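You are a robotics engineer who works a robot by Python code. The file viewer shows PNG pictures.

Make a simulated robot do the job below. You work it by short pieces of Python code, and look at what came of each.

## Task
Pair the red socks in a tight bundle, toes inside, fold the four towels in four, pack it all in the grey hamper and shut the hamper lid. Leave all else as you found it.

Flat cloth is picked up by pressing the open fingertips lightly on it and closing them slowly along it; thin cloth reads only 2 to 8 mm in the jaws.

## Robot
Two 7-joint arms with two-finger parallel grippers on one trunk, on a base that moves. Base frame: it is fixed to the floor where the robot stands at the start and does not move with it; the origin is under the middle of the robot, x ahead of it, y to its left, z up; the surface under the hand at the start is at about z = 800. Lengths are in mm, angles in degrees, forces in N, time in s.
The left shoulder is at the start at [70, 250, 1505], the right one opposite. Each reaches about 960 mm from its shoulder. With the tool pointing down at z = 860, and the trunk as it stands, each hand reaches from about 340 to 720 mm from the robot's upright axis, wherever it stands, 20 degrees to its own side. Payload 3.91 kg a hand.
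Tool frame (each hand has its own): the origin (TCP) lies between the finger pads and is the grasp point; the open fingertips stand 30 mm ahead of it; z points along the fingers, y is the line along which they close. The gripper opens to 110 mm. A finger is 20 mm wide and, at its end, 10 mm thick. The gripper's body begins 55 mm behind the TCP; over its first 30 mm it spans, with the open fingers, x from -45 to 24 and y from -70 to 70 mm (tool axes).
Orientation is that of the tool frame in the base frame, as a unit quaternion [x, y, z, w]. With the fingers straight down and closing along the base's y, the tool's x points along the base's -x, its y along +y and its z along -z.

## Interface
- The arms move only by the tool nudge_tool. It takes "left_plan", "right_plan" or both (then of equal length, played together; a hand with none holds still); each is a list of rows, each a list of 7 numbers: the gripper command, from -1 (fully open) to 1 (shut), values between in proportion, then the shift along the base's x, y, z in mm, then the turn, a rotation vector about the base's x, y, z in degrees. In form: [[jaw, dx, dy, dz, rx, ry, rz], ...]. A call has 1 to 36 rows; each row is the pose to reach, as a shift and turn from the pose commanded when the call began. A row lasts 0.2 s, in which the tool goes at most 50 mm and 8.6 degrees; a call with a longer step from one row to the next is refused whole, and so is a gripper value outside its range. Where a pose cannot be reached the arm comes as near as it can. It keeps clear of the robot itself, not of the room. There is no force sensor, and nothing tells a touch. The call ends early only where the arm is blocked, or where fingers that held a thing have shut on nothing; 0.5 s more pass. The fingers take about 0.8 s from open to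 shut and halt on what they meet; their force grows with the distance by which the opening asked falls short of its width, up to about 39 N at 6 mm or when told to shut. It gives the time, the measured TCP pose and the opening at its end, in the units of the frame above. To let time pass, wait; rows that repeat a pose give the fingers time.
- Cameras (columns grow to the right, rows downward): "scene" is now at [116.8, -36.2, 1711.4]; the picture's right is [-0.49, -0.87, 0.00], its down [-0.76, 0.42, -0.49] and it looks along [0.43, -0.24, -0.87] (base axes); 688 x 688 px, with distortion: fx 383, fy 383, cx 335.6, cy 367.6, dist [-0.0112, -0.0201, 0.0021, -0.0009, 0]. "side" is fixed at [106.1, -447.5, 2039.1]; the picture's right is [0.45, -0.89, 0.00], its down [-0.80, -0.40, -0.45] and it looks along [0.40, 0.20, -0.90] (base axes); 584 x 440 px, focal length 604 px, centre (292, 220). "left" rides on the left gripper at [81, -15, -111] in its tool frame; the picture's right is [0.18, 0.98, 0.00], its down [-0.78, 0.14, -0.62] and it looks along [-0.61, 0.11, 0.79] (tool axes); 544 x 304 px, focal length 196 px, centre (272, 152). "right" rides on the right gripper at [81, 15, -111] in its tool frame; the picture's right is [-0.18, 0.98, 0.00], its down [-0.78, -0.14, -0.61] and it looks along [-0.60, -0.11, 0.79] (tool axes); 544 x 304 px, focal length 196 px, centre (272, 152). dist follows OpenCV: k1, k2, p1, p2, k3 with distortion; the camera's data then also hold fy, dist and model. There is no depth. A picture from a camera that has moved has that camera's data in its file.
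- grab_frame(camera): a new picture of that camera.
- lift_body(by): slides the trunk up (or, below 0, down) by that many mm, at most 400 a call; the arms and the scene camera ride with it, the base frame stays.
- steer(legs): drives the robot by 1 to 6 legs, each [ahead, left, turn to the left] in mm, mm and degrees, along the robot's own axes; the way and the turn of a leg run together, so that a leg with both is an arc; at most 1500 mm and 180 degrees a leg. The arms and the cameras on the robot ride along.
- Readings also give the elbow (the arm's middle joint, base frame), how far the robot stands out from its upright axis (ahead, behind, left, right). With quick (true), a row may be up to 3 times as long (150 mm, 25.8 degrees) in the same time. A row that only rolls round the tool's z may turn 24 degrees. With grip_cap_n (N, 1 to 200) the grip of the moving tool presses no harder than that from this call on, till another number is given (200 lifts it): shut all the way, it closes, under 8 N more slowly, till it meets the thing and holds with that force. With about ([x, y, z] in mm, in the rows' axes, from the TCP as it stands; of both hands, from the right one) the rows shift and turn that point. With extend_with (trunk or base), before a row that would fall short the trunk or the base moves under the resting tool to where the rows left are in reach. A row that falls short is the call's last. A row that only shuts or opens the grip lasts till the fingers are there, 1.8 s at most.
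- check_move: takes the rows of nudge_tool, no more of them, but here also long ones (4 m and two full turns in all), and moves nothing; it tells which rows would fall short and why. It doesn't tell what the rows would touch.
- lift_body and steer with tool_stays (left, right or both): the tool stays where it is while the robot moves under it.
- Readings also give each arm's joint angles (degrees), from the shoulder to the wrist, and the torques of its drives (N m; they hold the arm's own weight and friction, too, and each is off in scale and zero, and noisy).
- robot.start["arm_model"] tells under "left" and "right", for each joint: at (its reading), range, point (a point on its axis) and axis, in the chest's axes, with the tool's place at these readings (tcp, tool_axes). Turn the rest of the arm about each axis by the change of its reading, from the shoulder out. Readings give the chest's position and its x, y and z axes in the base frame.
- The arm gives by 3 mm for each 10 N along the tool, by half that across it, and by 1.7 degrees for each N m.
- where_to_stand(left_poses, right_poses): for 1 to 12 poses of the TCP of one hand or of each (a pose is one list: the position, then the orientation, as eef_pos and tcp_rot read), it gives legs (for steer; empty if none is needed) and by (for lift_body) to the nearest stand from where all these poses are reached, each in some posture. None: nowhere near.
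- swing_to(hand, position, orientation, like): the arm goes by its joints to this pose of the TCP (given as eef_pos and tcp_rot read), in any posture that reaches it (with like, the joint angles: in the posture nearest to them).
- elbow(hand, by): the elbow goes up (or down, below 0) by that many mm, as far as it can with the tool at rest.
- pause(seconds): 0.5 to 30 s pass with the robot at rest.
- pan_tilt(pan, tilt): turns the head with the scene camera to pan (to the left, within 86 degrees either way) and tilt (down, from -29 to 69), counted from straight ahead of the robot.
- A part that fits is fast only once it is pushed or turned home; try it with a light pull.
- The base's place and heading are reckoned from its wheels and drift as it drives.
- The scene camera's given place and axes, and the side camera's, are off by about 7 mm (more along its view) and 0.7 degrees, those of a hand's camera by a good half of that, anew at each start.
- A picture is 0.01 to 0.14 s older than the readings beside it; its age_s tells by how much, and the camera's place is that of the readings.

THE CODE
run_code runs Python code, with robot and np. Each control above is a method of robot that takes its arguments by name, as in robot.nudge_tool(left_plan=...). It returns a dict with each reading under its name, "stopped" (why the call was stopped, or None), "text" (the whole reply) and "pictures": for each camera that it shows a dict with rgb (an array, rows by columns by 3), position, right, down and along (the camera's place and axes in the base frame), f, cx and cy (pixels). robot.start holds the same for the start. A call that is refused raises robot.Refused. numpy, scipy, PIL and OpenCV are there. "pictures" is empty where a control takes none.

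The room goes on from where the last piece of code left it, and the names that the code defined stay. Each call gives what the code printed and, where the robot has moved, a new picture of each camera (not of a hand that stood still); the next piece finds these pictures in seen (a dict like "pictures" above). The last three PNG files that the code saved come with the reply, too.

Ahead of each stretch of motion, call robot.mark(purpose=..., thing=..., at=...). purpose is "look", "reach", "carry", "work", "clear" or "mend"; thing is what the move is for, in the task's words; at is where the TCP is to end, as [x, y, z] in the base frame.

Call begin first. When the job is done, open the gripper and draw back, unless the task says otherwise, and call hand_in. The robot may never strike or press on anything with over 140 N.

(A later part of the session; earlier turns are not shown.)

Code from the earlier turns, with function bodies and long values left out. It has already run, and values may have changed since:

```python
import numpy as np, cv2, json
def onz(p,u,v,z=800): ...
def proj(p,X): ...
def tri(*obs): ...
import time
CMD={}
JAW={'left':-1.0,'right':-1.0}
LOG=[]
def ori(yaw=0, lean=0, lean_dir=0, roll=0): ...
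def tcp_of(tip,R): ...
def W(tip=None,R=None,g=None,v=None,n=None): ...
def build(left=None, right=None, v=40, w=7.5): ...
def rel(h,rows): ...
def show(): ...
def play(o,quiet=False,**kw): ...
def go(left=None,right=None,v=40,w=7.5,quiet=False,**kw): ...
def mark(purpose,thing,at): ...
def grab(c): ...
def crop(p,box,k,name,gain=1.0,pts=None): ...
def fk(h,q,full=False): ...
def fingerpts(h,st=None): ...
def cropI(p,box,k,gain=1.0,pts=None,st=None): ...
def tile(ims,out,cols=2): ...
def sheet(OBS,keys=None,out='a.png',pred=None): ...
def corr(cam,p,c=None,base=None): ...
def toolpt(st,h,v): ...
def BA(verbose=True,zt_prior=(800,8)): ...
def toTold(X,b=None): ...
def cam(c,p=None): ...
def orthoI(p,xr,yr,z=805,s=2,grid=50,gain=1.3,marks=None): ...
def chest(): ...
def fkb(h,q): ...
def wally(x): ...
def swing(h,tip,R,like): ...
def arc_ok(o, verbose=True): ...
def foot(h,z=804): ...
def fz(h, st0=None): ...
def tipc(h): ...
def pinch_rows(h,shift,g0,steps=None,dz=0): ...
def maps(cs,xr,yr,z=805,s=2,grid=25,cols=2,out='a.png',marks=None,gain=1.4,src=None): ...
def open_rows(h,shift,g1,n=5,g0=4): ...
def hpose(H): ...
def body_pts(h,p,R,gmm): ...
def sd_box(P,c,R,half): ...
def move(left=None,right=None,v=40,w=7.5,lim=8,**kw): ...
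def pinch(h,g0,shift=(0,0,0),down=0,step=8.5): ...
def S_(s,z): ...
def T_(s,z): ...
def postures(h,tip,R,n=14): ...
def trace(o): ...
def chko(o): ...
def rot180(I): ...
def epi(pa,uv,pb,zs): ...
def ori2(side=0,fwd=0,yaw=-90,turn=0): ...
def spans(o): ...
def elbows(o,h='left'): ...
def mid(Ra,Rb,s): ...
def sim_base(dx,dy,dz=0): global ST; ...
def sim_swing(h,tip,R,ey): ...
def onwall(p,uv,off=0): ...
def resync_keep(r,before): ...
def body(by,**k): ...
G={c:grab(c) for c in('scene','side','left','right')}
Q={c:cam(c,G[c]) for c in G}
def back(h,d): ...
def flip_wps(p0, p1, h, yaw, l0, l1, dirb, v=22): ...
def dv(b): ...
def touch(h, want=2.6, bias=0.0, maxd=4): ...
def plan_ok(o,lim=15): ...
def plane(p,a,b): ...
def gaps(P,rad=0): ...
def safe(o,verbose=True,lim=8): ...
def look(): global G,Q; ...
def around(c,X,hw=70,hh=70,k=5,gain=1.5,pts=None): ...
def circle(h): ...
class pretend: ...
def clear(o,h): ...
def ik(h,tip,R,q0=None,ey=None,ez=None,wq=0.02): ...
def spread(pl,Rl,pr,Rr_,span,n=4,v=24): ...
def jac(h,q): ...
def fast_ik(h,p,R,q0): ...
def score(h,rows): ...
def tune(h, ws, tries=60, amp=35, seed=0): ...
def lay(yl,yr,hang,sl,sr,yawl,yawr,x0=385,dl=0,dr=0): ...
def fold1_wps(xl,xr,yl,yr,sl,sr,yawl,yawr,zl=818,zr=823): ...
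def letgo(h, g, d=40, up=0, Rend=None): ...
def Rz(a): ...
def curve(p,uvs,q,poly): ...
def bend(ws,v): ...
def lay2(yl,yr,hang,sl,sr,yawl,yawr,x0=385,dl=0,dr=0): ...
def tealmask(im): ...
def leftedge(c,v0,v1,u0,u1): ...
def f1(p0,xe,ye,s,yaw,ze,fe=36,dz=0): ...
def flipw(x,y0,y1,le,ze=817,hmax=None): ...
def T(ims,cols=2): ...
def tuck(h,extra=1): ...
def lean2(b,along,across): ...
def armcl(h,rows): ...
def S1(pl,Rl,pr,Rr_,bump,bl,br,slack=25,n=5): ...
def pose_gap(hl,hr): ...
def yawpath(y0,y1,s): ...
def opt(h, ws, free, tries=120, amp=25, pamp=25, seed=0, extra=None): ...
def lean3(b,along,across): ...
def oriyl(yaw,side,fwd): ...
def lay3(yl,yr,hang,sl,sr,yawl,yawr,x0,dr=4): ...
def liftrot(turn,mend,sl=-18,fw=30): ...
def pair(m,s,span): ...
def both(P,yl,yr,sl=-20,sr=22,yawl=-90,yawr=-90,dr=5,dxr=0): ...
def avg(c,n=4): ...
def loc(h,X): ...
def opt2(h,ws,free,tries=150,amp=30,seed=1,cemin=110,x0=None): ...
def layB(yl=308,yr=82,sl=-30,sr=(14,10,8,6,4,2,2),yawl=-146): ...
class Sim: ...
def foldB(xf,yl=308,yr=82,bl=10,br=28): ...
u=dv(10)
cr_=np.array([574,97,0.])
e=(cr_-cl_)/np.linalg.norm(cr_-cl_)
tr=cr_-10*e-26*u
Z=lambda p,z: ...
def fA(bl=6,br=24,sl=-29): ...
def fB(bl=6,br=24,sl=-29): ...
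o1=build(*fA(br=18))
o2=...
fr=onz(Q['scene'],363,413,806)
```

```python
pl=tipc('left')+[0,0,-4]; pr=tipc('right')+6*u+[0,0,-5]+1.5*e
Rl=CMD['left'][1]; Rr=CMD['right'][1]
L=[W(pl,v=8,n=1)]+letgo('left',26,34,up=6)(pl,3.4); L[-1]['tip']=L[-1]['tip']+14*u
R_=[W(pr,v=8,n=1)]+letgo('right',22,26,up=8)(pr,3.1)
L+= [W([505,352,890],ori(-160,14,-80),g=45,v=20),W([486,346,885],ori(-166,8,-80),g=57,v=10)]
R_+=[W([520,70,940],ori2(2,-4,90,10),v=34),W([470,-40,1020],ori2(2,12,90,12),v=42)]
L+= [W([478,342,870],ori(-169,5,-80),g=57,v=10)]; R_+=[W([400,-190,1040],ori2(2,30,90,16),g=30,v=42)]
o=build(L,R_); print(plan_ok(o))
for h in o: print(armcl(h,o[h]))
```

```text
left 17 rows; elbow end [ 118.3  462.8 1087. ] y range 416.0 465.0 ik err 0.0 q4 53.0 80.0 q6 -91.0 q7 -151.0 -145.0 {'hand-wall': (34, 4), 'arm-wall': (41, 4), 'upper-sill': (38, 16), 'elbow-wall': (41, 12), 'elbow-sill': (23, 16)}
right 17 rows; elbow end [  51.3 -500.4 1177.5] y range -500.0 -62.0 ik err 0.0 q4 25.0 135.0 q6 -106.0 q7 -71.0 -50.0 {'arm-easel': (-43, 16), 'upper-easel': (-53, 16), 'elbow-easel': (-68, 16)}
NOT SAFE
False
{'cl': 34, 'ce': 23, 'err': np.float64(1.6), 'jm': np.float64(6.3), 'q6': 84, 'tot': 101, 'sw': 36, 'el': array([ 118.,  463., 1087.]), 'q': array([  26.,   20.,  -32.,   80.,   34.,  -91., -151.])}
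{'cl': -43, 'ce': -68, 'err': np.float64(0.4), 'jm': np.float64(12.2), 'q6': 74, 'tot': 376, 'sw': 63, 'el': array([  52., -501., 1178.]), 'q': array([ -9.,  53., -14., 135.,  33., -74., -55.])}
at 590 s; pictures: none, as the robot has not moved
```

```python
L=[W(pl,v=8,n=1)]+letgo('left',26,34,up=6)(pl,3.4); L[-1]['tip']=L[-1]['tip']+14*u
R_=[W(pr,v=8,n=1)]+letgo('right',22,26,up=8)(pr,3.1)
L+= [W([512,340,890],ori(-152,10,-80),g=45,v=20),W([490,336,888],ori(-160,3,-80),g=57,v=12),W([476,338,872],ori(-167,2,-80),g=57,v=10)]
R_+=[W([545,70,935],ori2(0,-2,90,10),v=34),W([540,-30,1010],ori2(-4,18,90,12),v=42),W([520,-170,1015],ori2(-8,38,90,16),g=36,v=42)]
o=build(L,R_); print(plan_ok(o))
for h in o: print(armcl(h,o[h]))
```

```text
left 15 rows; elbow end [ 122.5  460.9 1088.2] y range 416.0 461.0 ik err 0.0 q4 53.0 81.0 q6 -94.0 q7 -147.0 -140.0 {'hand-wall': (32, 4), 'arm-wall': (39, 4), 'upper-sill': (40, 14), 'elbow-wall': (44, 14), 'elbow-sill': (25, 14)}
right 15 rows; elbow end [  93.4 -383.4 1080.9] y range -383.0 -62.0 ik err 0.0 q4 25.0 119.0 q6 -105.0 q7 -71.0 -63.0 {}
check: every row is in reach
True
{'cl': 32, 'ce': 25, 'err': np.float64(0.6), 'jm': np.float64(7.0), 'q6': 84, 'tot': 115, 'sw': 37, 'el': array([ 122.,  461., 1088.]), 'q': array([  27.,   20.,  -34.,   80.,   32.,  -92., -147.])}
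{'cl': 51, 'ce': 53, 'err': np.float64(0.1), 'jm': np.float64(11.7), 'q6': 77, 'tot': 284, 'sw': 39, 'el': array([  93., -384., 1081.]), 'q': array([  3.,  32., -16., 119.,  13., -77., -67.])}
at 590 s; pictures: scene, side
```

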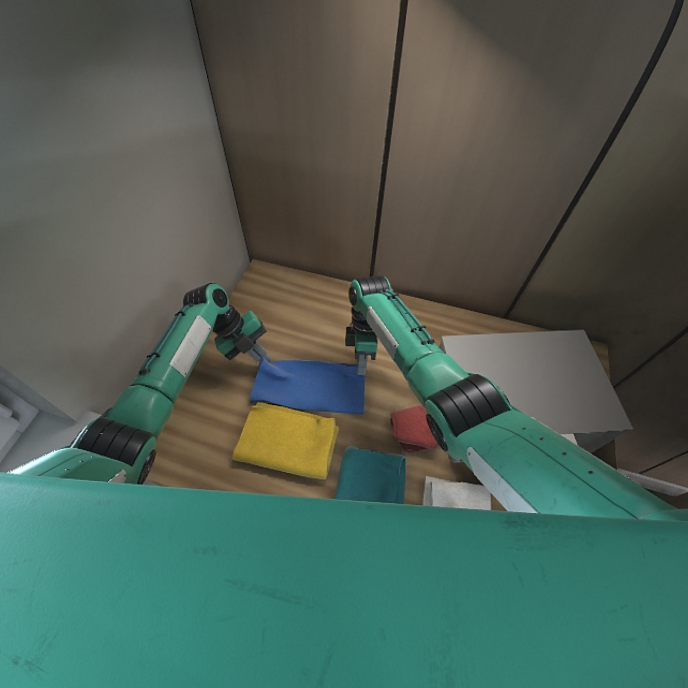

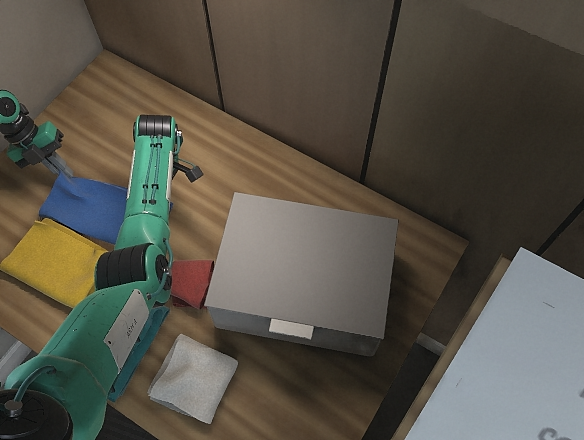

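```python
L0=[W(pl,v=8,n=1)]+letgo('left',26,34,up=6)(pl,3.4); L0[-1]['tip']=L0[-1]['tip']+14*u
R0=[W(pr,v=8,n=1)]+letgo('right',22,26,up=8)(pr,3.1)
Rw=R0+[W([548,75,915],ori2(0,-6,90,10),v=30),W([545,10,985],ori2(-3,10,90,12),v=40),W([538,-70,1015],ori2(-6,24,90,14),v=42),W([525,-165,1015],ori2(-10,34,90,16),g=36,v=42)]
Rw2=opt('right',Rw,[3,4,5],tries=160,amp=22,pamp=25)
Lw=L0+[W([512,345,885],ori(-148,18,-80),g=40,v=20),W([505,340,895],ori(-153,10,-80),g=50,v=20),W([492,338,890],ori(-160,5,-80),g=57,v=12),W([478,340,875],ori(-167,3,-80),g=57,v=10)]
Lw2=opt('left',Lw,[3,4,5],tries=160,amp=12,pamp=12)
o=build(Lw2,Rw2); print(plan_ok(o))
for h in o: print(armcl(h,o[h]))
```

```text
[[0. 0. 0. 0. 0. 0.]
 [0. 0. 0. 0. 0. 0.]] ({'cl': 52, 'ce': 67, 'err': np.float64(0.3), 'jm': np.float64(14.2), 'q6': 83, 'tot': 266, 'sw': 37, 'el': array([ 115., -372., 1079.]), 'q': array([  7.,  30., -18., 117.,  12., -83., -67.])}, 14)
[[ 1. -3. -3.  4.  1.  0.]
 [-0.  1. -3. -3.  3.  0.]] ({'cl': 35, 'ce': 25, 'err': np.float64(0.5), 'jm': np.float64(8.5), 'q6': 84, 'tot': 107, 'sw': 36, 'el': array([ 122.,  461., 1088.]), 'q': array([  27.,   20.,  -33.,   80.,   32.,  -92., -148.])}, 13)
left 15 rows; elbow end [ 121.9  460.5 1087.7] y range 416.0 461.0 ik err 0.0 q4 53.0 81.0 q6 -92.0 q7 -148.0 -143.0 {'hand-wall': (33, 4), 'arm-wall': (40, 4), 'upper-sill': (40, 14), 'elbow-sill': (25, 14)}
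right 15 rows; elbow end [ 115.1 -371.  1078.8] y range -371.0 -62.0 ik err 0.0 q4 25.0 117.0 q6 -105.0 q7 -71.0 -64.0 {}
check: every row is in reach
True
{'cl': 33, 'ce': 25, 'err': np.float64(0.5), 'jm': np.float64(8.2), 'q6': 84, 'tot': 108, 'sw': 36, 'el': array([ 122.,  461., 1088.]), 'q': array([  27.,   20.,  -33.,   80.,   32.,  -92., -148.])}
{'cl': 52, 'ce': 68, 'err': np.float64(0.1), 'jm': np.float64(11.5), 'q6': 83, 'tot': 267, 'sw': 37, 'el': array([ 115., -371., 1079.]), 'q': array([  7.,  30., -18., 117.,  12., -83., -67.])}
at 590 s; pictures: scene, side
```

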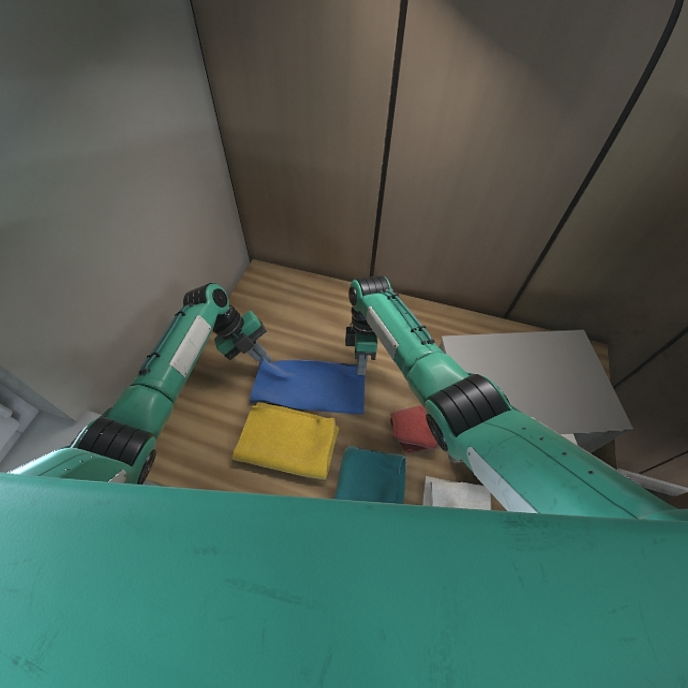

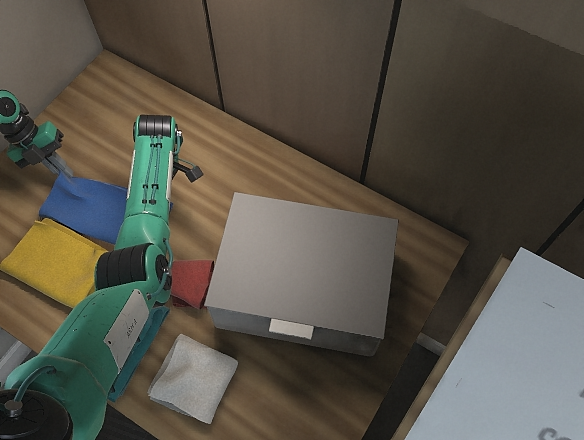

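```python
o=build(Lw2[:5],Rw2[:5])
mark('clear','blue towel: let go after the first fold',o['left'][-1][0])
if safe(o): play(o)
look()
T([cropI(avg('scene',3),(220,300,420,450),4,1.4),cropI(avg('side',3),(10,120,210,270),4,1.4),cropI(G['left'],(100,0,440,200),2,1.4),cropI(G['right'],(120,20,420,220),2,1.4)],2); time.sleep(.5)
```

```text
left 10 rows; elbow end [ 129.8  452.  1088. ] y range 416.0 452.0 ik err 0.0 q4 53.0 79.0 q6 -90.0 q7 -146.0 -142.0 {'hand-wall': (32, 4), 'arm-wall': (39, 4), 'upper-sill': (44, 8), 'elbow-sill': (29, 8)}
right 10 rows; elbow end [ 232.5 -205.5 1079. ] y range -206.0 -62.0 ik err 0.0 q4 25.0 92.0 q6 -105.0 q7 -71.0 -64.0 {}
rows 10 t 592.4 wall 3
left tip [509.9 341.4 896.1] err [1.2 0.7 0.8] w 49.6 elb [127.1, 452.0, 1089.0] q [27.1, 18.5, -26.8, 79.4, 35.2, -90.2, -142.2]
right tip [545.3  10.7 985.8] err [0.4 0.7 0.8] w 22.0 elb [233.0, -210.0, 1080.3] q [28.2, 8.8, -30.0, 92.8, 14.8, -105.1, -63.5]
at 592 s; pictures: scene, right, left, side, p86.png
```

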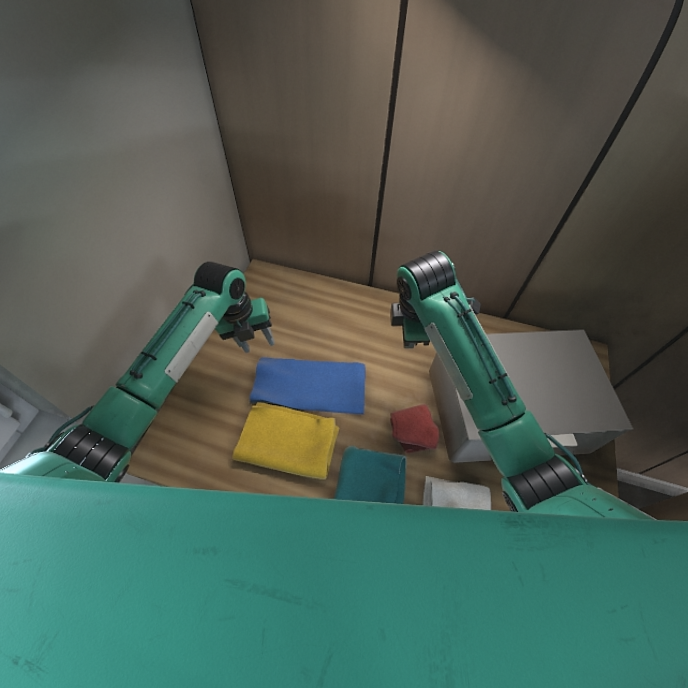

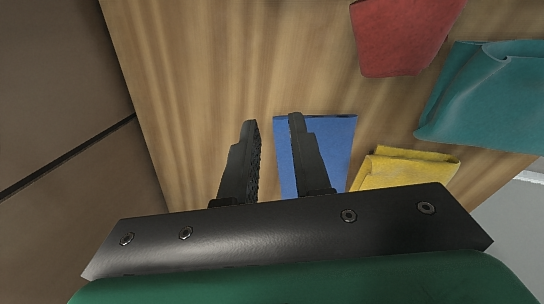

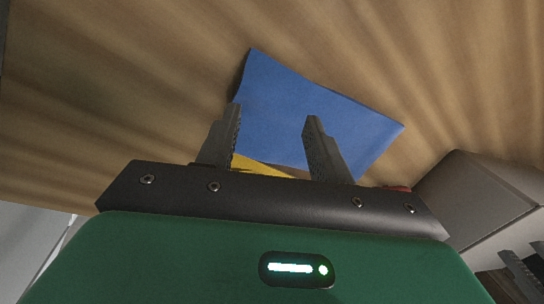

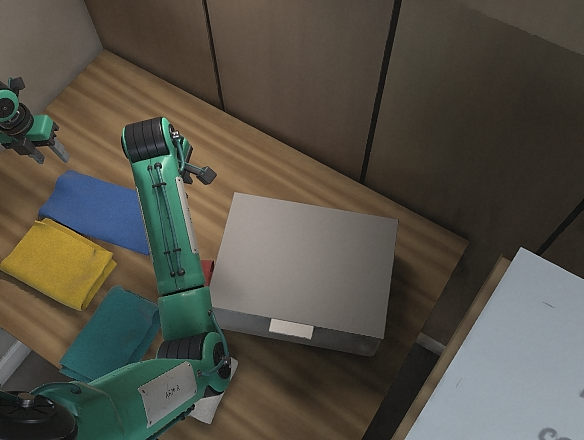

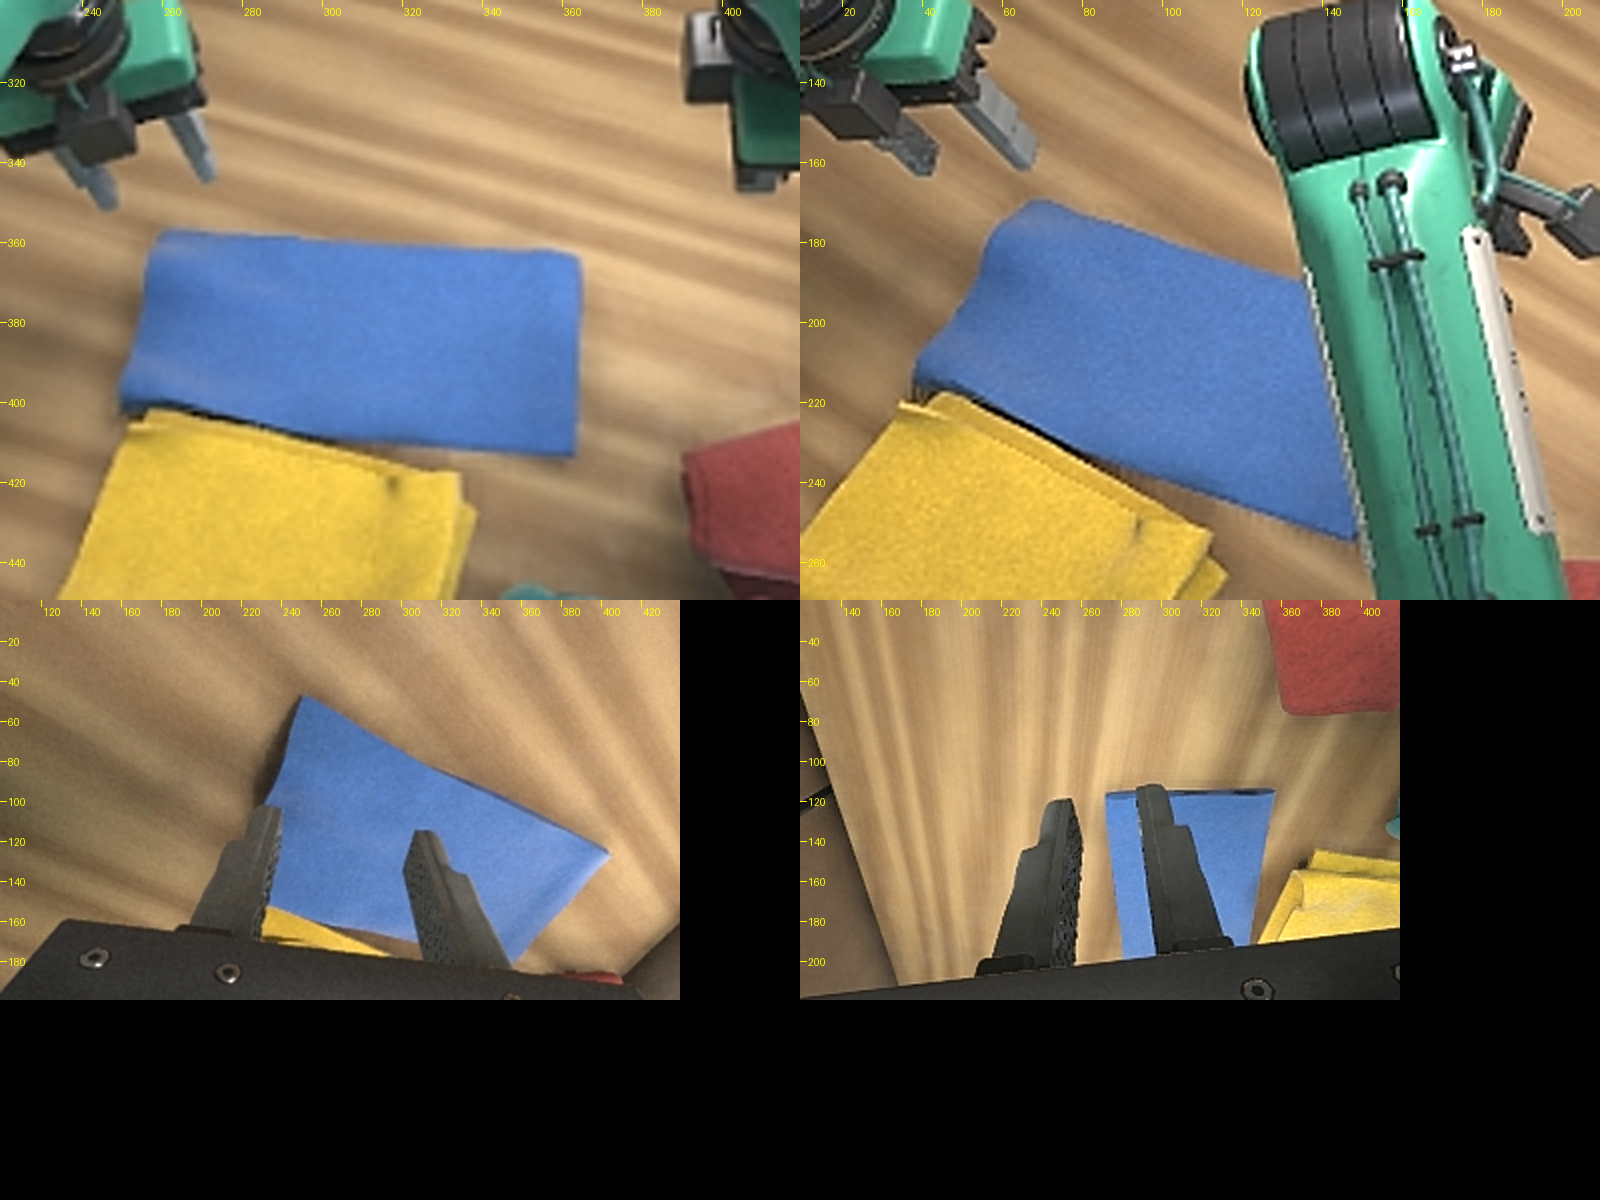

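```python
T([orthoI(Q['scene'],(380,620),(40,400),807,3,20,1.4),orthoI(Q['left'],(380,620),(40,400),807,3,20,1.4),cropI(avg('left',4),(210,30,330,130),8,1.6)],2); time.sleep(.5)
print(tri((Q['left'],250.5,47),(Q['side'],68,169.5),(Q['scene'],260,357)))
```

```text
(array([538.1, 366.8, 802.3]), [3.0, 1.3, 1.9])
at 592 s; pictures: none, as the robot has not moved
```

```python
T([orthoI(Q['scene'],(380,620),(40,400),807,2.5,20,1.4),orthoI(Q['left'],(380,620),(40,400),807,2.5,20,1.4),cropI(avg('left',4),(210,30,330,130),7,1.6)],2); time.sleep(1)
```

```text
at 592 s; pictures: p88.png
```

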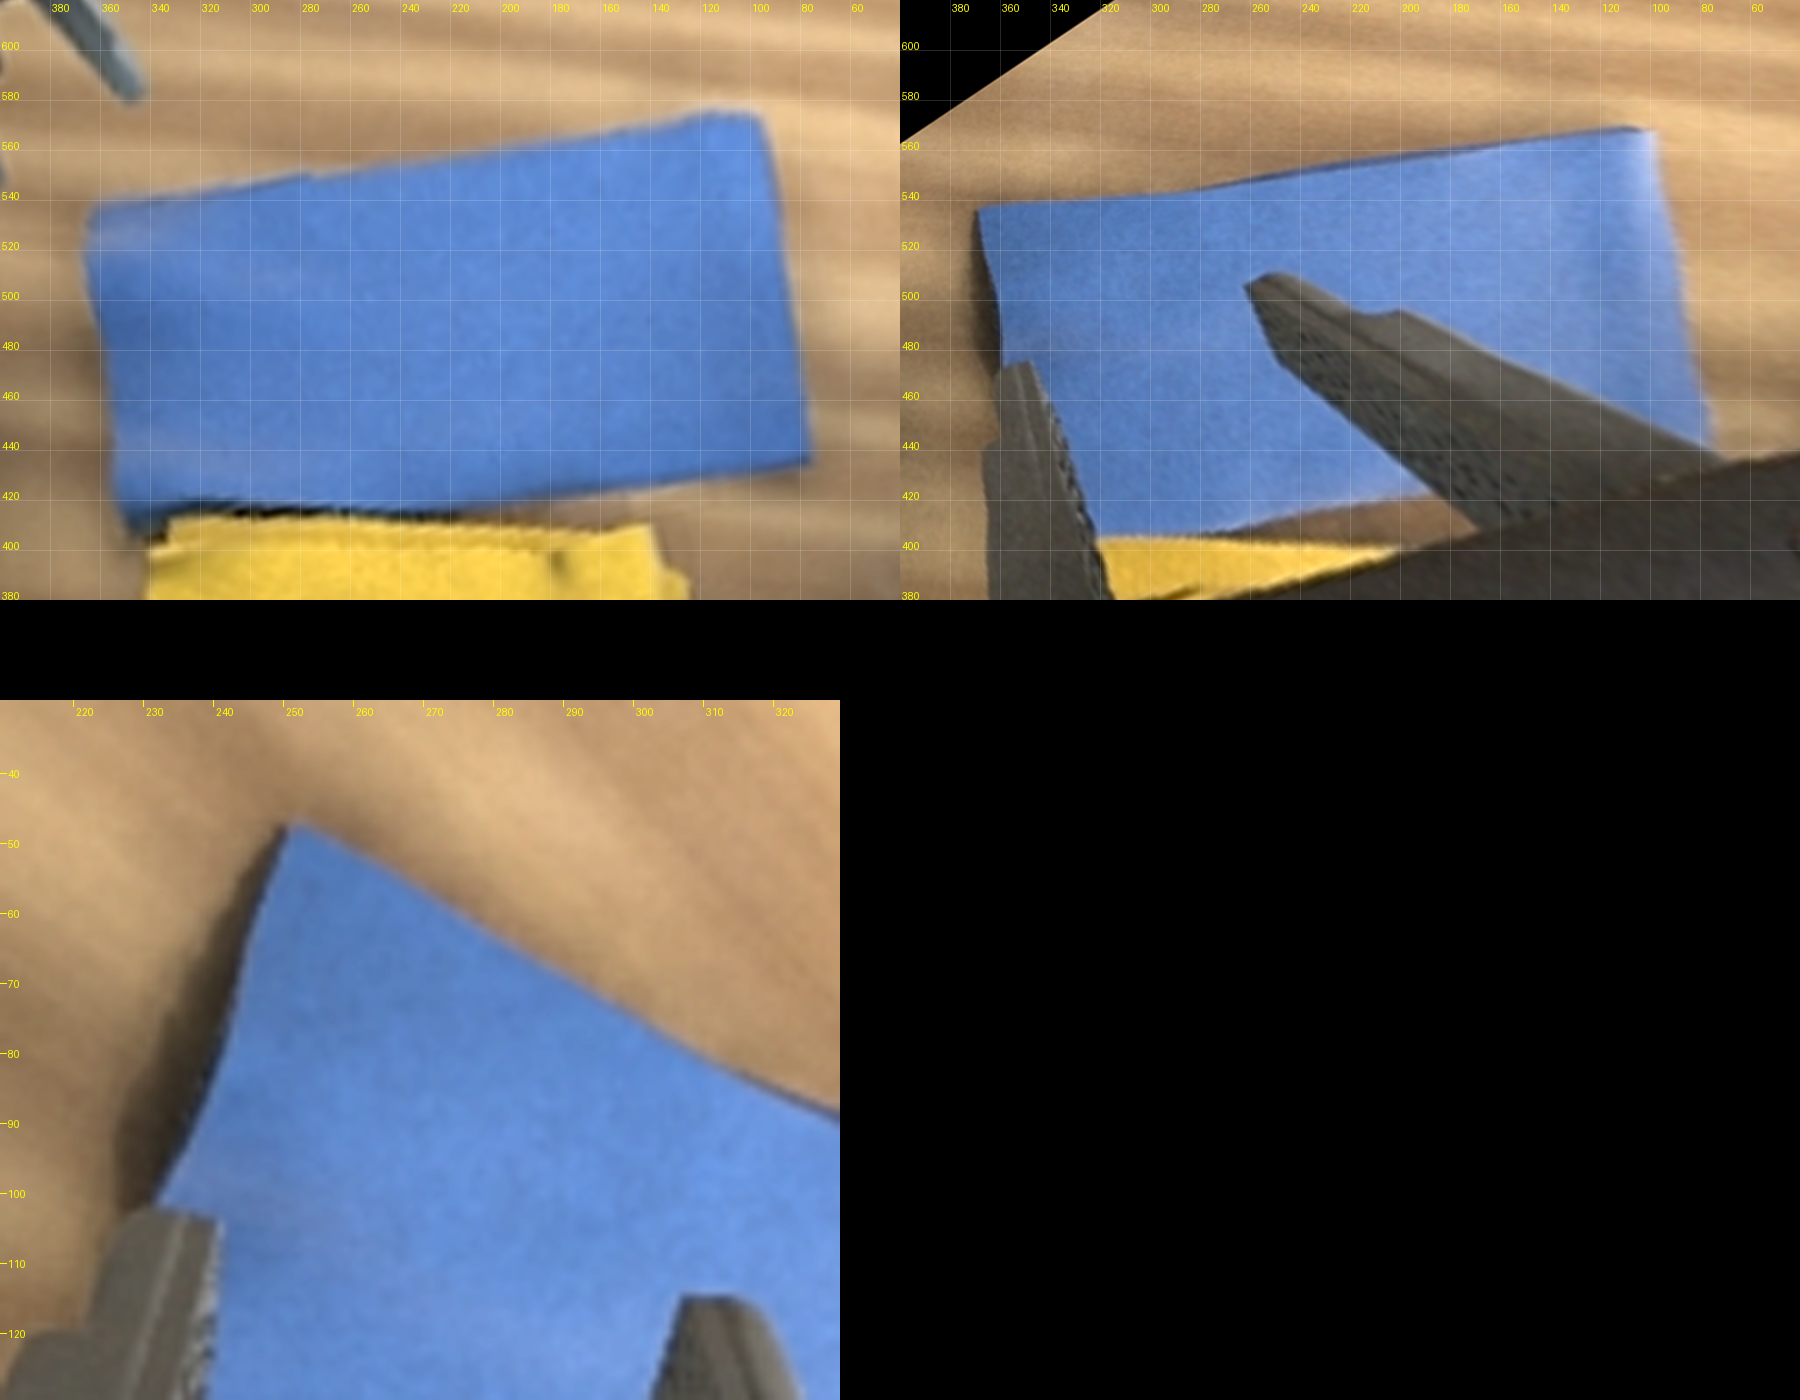

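```python
print(circle('right'))
A0=np.array([471,358.5,0]); A1=np.array([504.5,86,0]); es=(A1-A0)/np.linalg.norm(A1-A0); bs=np.degrees(np.arctan2(es[1],es[0])); print(bs)
YW=-172
Lw=[W(Z(A0+20*es+12*u,868),ori(-164,6,bs),g=57,v=16),W(Z(A0+21.5*es,825),ori(YW,5,bs),v=14),W(Z(A0+21.5*es,802.5),v=8)]
Rw=[W([538,-70,1015],ori2(-6,24,90,10),v=42),W([530,-130,1015],ori2(-12,30,90,8),v=42),W([520,-190,1012],ori2(-16,34,90,6),g=40,v=30)]
def flipB(p0,p1,le,yaw,ze=818,h=92):
    d=p1-p0; b=np.degrees(np.arctan2(d[1],d[0]))
    P=[(0.13,.70,3,20),(0.33,.95,-.2*le,22),(0.54,1,-.45*le,22),(0.77,.80,-.72*le,22),(0.93,.48,-.92*le,20)]
    return [W(Z(p0+d*f,800+h*k),ori(yaw,abs(l),b if l>=0 else b+180),v=v) for f,k,l,v in P]+[W(Z(p1,ze),ori(yaw,le,b+180),v=13)]
with Sim() as s:
    o=build(Lw,Rw); print(safe(o)); s.run(o)
    CMD['left']=(CMD['left'][0]+20*es+[0,0,36],CMD['left'][1]); JAW['left']=1
    o2=build(left=flipB(A0+45*es,A1-53*es,36,YW)); print(safe(o2)); s.run(o2)
```

```text
right elbow [ 233.5 -207.3 1080.1] lowest [ 186.9 -116.6 1061.3]
(array([ 233.5, -207.3, 1080.1]), array([ 186.9, -116.6, 1061.3]))
-82.99146463262254
left 9 rows; elbow end [ 116.9  447.4 1080.4] y range 447.0 456.0 ik err 0.0 q4 70.0 79.0 q6 -90.0 q7 -157.0 -145.0 {'upper-sill': (40, 3), 'elbow-sill': (25, 3)}
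right 9 rows; elbow end [ 120.7 -363.8 1076.5] y range -364.0 -242.0 ik err 0.0 q4 100.0 116.0 q6 -103.0 q7 -63.0 -56.0 {}
True
   left 9 {'cl': 50, 'ce': 25, 'err': np.float64(0.4), 'jm': np.float64(2.4), 'q6': 82, 'tot': 46, 'sw': 37, 'el': array([ 117.,  447., 1080.]), 'q': array([  25.,   18.,  -35.,   70.,   33.,  -82., -157.])}
   right 9 {'cl': 47, 'ce': 75, 'err': np.float64(0.8), 'jm': np.float64(7.2), 'q6': 90, 'tot': 109, 'sw': 37, 'el': array([ 121., -364., 1077.]), 'q': array([  8.,  30., -22., 116.,   1., -90., -56.])}
left 12 rows; elbow end [ 246.6  200.8 1168.3] y range 201.0 441.0 ik err 0.1 q4 23.0 79.0 q6 -105.0 q7 -151.0 -129.0 {'hand-table': (39, 11), 'elbow-sill': (34, 0)}
True
   left 12 {'cl': 54, 'ce': 34, 'err': np.float64(0.7), 'jm': np.float64(9.0), 'q6': 89, 'tot': 263, 'sw': 47, 'el': array([ 247.,  201., 1168.]), 'q': array([  46.,  -19.,  -71.,   23.,   18.,  -92., -129.])}
at 592 s; pictures: none, as the robot has not moved
```

```python
mark('reach','blue towel: left end for the second fold (right hand heads for the hamper lid)',tcp_of(Z(A0+21.5*es,802.5),ori(YW,5,bs)))
tuck('right',1)
o=build(Lw,Rw)
if safe(o): play(o)
look(); print(touch('left'))
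T([around('scene',Z(A0,805),50,45,7,1.4),around('side',Z(A0,805),50,45,7,1.4),cropI(G['left'],(130,20,410,200),3,1.5)],2); time.sleep(1)
```

```text
right elbow [ 233.5 -207.3 1080.1] lowest [ 186.9 -116.6 1061.3]
None [203.8, -157.0, 1064.0] [24.2, 0.3, -19.8, 92.7, 3.2, -106.6, -74.0]
left 9 rows; elbow end [ 116.4  446.1 1079.6] y range 446.0 455.0 ik err 0.0 q4 70.0 78.0 q6 -91.0 q7 -157.0 -145.0 {'upper-sill': (41, 4), 'elbow-sill': (26, 4)}
right 9 rows; elbow end [  90.4 -292.6 1041.8] y range -293.0 -184.0 ik err 0.0 q4 100.0 116.0 q6 -104.0 q7 -74.0 -70.0 {}
rows 9 t 596.1 wall 2
left tip [473.7 337.1 803.1] err [-0.  -0.1  0.6] w 55.8 elb [113.9, 448.1, 1082.1] q [25.0, 18.6, -34.8, 71.0, 33.3, -81.6, -156.3]
right tip [ 520.7 -189.2 1012.3] err [0.7 0.7 0.3] w 40.3 elb [90.0, -297.2, 1042.1] q [4.4, 17.7, -11.6, 117.0, -6.7, -89.8, -69.6]
(1.9858409427523385, np.float64(0.6141590572476616))
at 596 s; pictures: scene, right, left, side, p89.png
```

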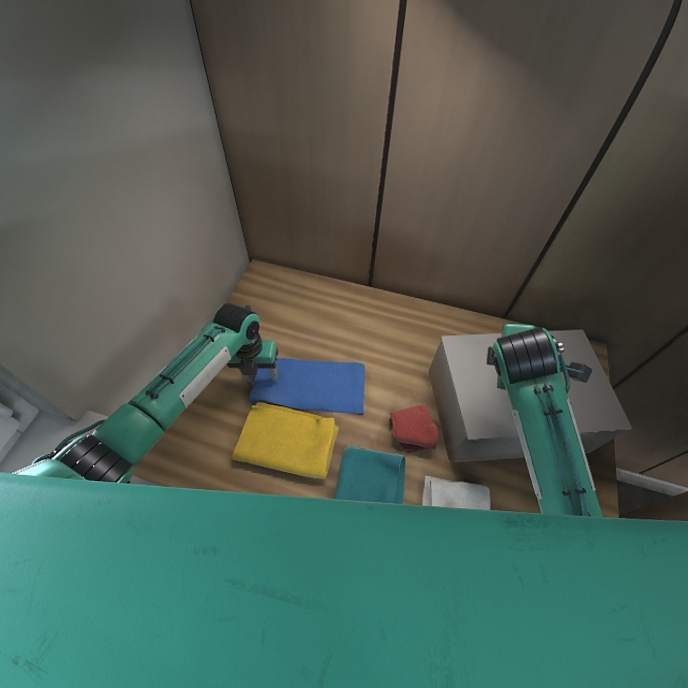

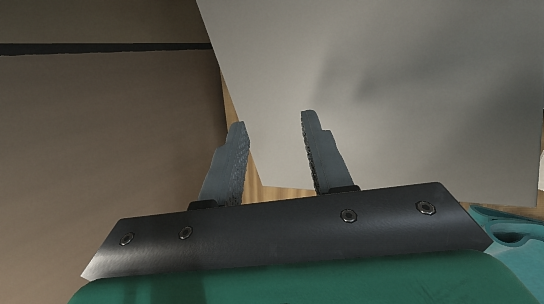

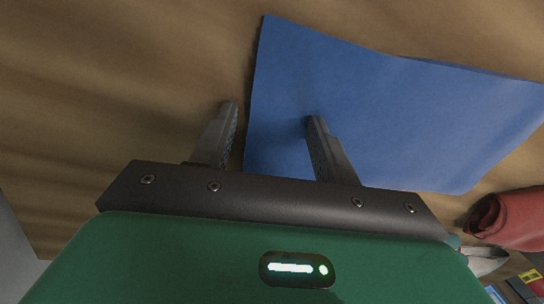

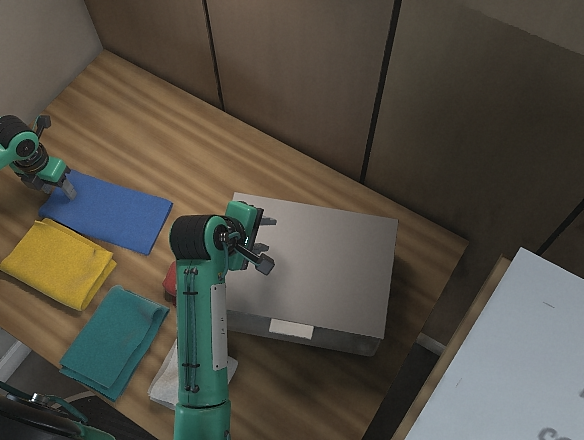

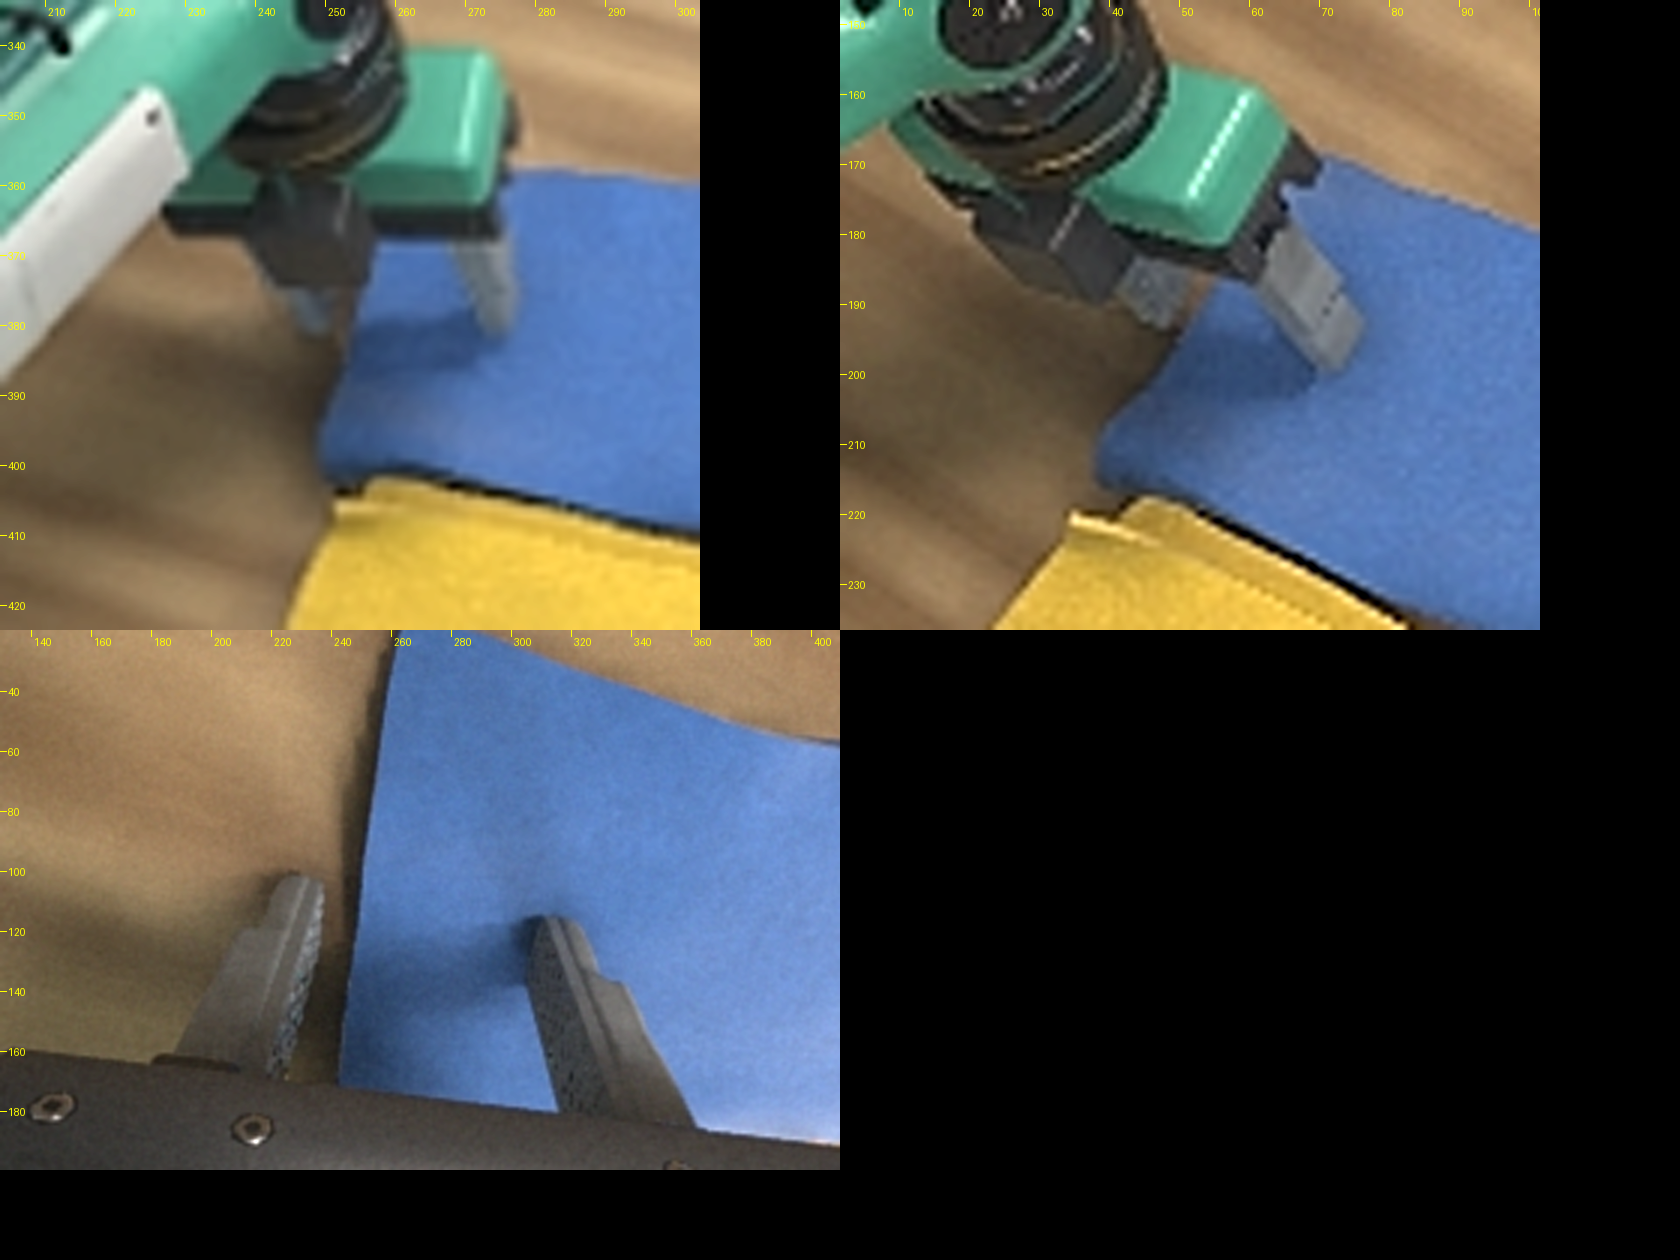

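```python
mark('work','blue towel: second fold, end onto end',tcp_of(Z(A1-53*es,818),ori(YW,36,bs+180)))
rows=pinch('left',57,19*es+[0,0,-1.5],3,step=7)
p,R,g=rows[-1]; rows+=[(p+[0,0,12]+2*es,R,1.0),(p+[0,0,26]+5*es,R,1.0),(p+[0,0,38]+9*es,R,1.0)]
play({'left':rows}); look()
T([around('scene',Z(A0+60*es,805),60,45,6,1.4),around('side',Z(A0+60*es,805),60,45,6,1.4),cropI(G['left'],(130,20,410,200),3,1.5)],2); time.sleep(1)
```

```text
rows 12 t 599.5 wall 5
left tip [477.2 309.4 836.5] err [0.3 0.  0.5] w 8.4 elb [119.8, 440.0, 1080.8] q [25.7, 17.3, -34.8, 75.8, 32.4, -87.1, -153.2]
right tip [ 520.5 -189.7 1012.5] err [0.5 0.2 0.5] w 40.3 elb [90.1, -297.1, 1041.0] q [4.5, 17.7, -11.5, 117.1, -6.6, -89.9, -69.7]
at 600 s; pictures: scene, left, side, p90.png
```

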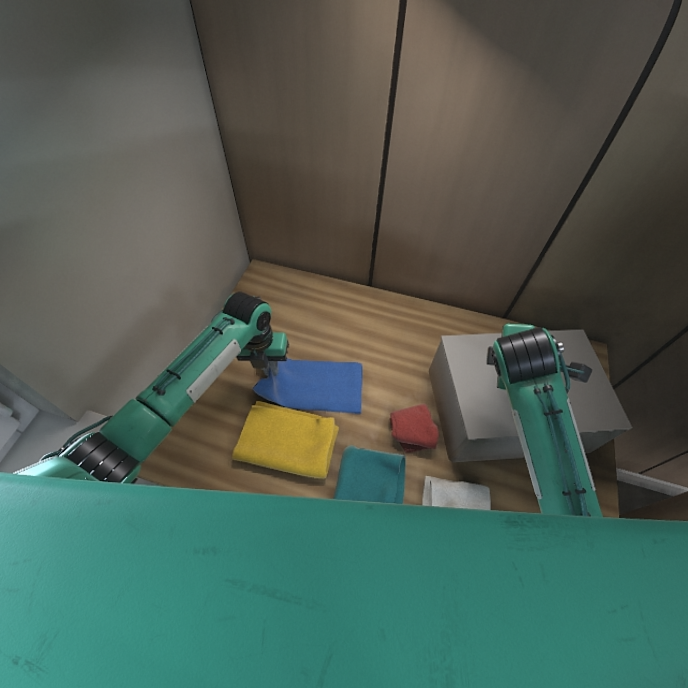

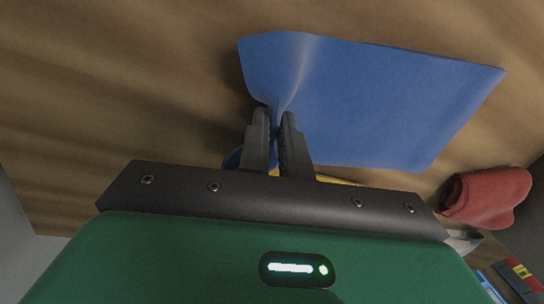

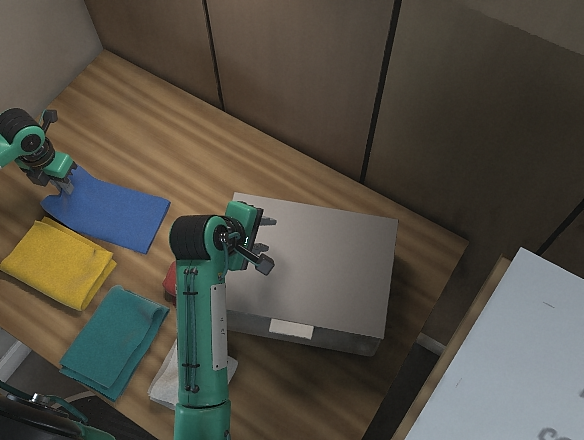

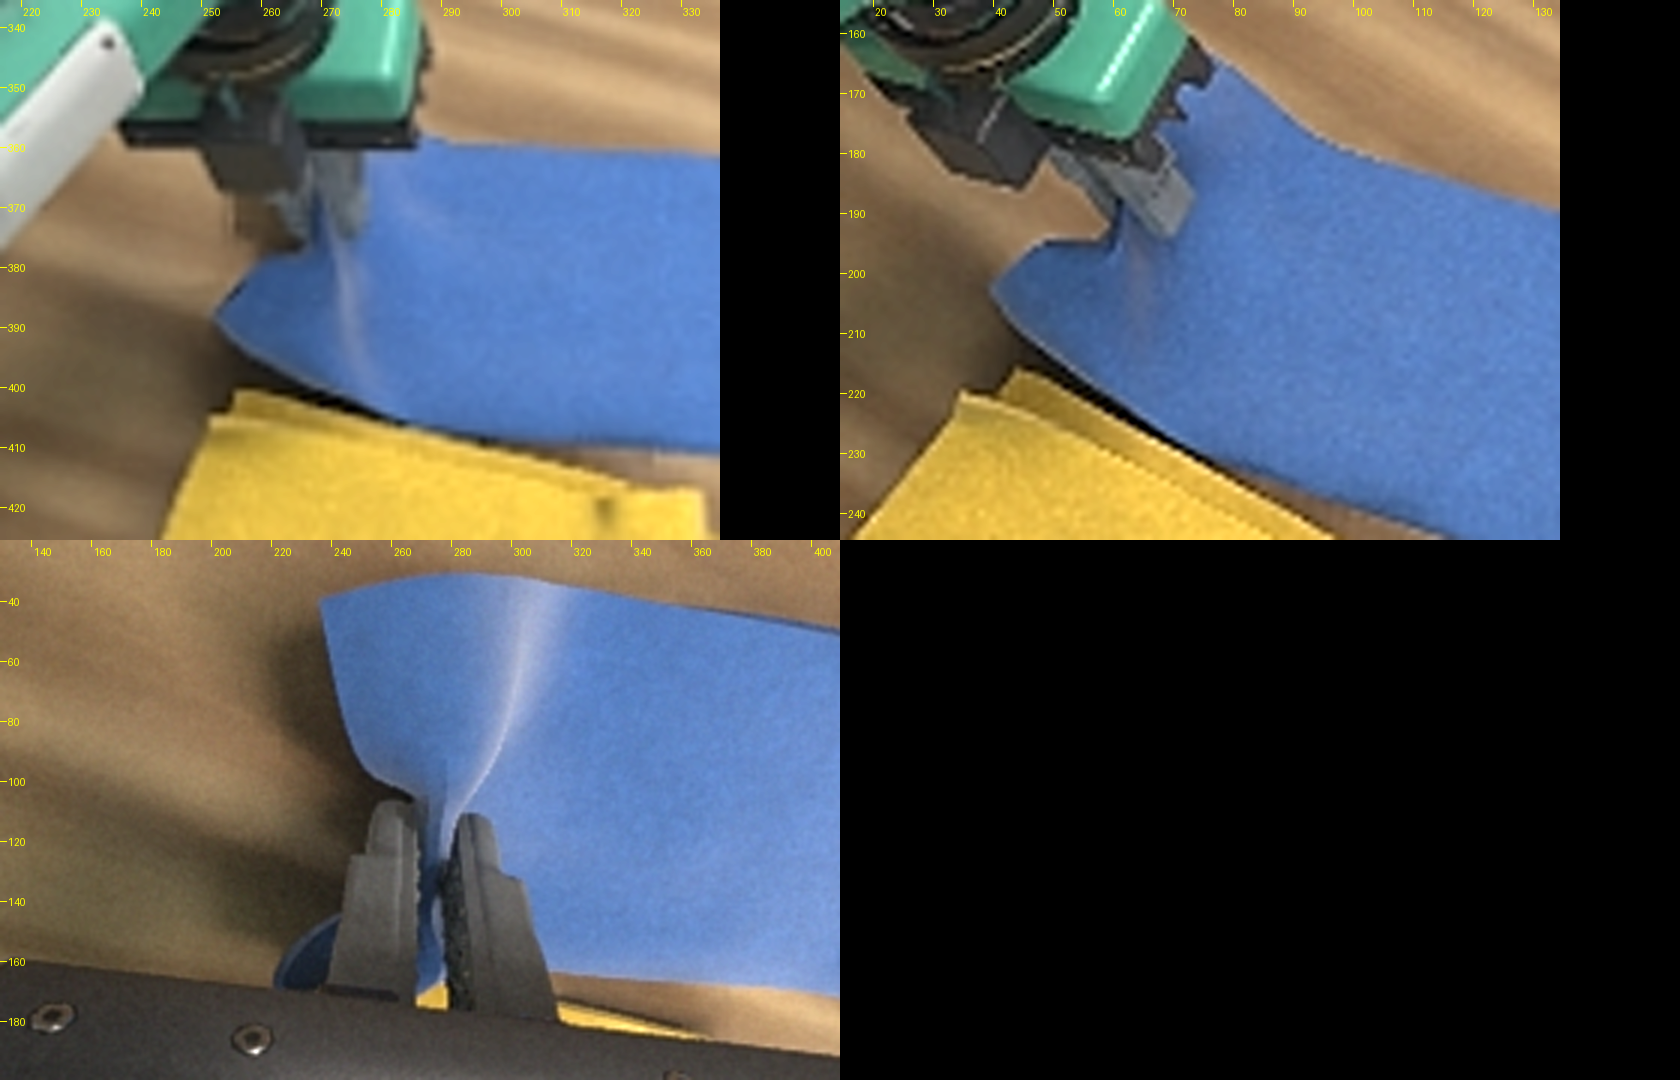

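```python
import os,glob
print(os.getcwd())
Lg=[(round(r['time']),np.round(r['left_eef_pos']).tolist(),r.get('left_gripper_opening',None)) for r in LOG[-70:]]
print([k for k in LOG[-1].keys()])
print(proj(Q['left'],np.array([522,364,803.])),proj(Q['left'],np.array([471,358,803.])),proj(Q['left'],np.array([410,350,803.])))
fs=sorted(glob.glob('p*.png'),key=os.path.getmtime); print([(f,round(os.path.getmtime(f)-time.time())) for f in fs[-50:]])
T([cropI(avg('left',6),(200,20,340,180),6,2.2),cropI(avg('side',6),(25,160,105,240),11,1.6)],2); time.sleep(1)
```

```text
/workdir/runs/start0
['stopped', 'text', 'time', 'left_eef_pos', 'left_tcp_rot', 'left_gripper_width', 'left_joint angles', 'left_joint torques', 'left_elbow', 'right_eef_pos', 'right_tcp_rot', 'right_gripper_width', 'right_joint angles', 'right_joint torques', 'right_elbow', "left joints allow a turn about the tool's z of", 'trunk travel left (down, up)', 'robot x, y, heading', 'stands out', 'chest position', 'chest axes', 'head pan, tilt', 'pictures']
[220.9  31.1] [218.8  96.2] [217.8 149.5]
[('p41.png', -2350), ('p42.png', -2318), ('p43.png', -2241), ('p44.png', -2233), ('p45.png', -2094), ('p46.png', -2076), ('p47.png', -2062), ('p48.png', -1930), ('p49.png', -1913), ('p50.png', -1880), ('p51.png', -1866), ('p52.png', -1859), ('p53.png', -1802), ('p54.png', -1774), ('p55.png', -1744), ('p56.png', -1720), ('p57.png', -1702), ('p58.png', -1632), ('p59.png', -1617), ('p60.png', -1582), ('p61.png', -1553), ('p62.png', -1537), ('p63.png', -1479), ('p64.png', -1437), ('p65.png', -1398), ('p66.png', -1390), ('p67.png', -1296), ('p68.png', -1281), ('p69.png', -1242), ('p70.png', -1207), ('p71.png', -1151), ('p72.png', -1136), ('p73.png', -1057), ('p74.png', -1037), ('p75.png', -760), ('p76.png', -741), ('p77.png',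 -730), ('p78.png', -696), ('p79.png', -670), ('p80.png', -607), ('p81.png', -544), ('p82.png', -532), ('p83.png', -352), ('p84.png', -341), ('p85.png', -277), ('p86.png', -127), ('p87.png', -116), ('p88.png', -108), ('p89.png', -48), ('p90.png', -28)]
at 600 s; pictures: p91.png
```

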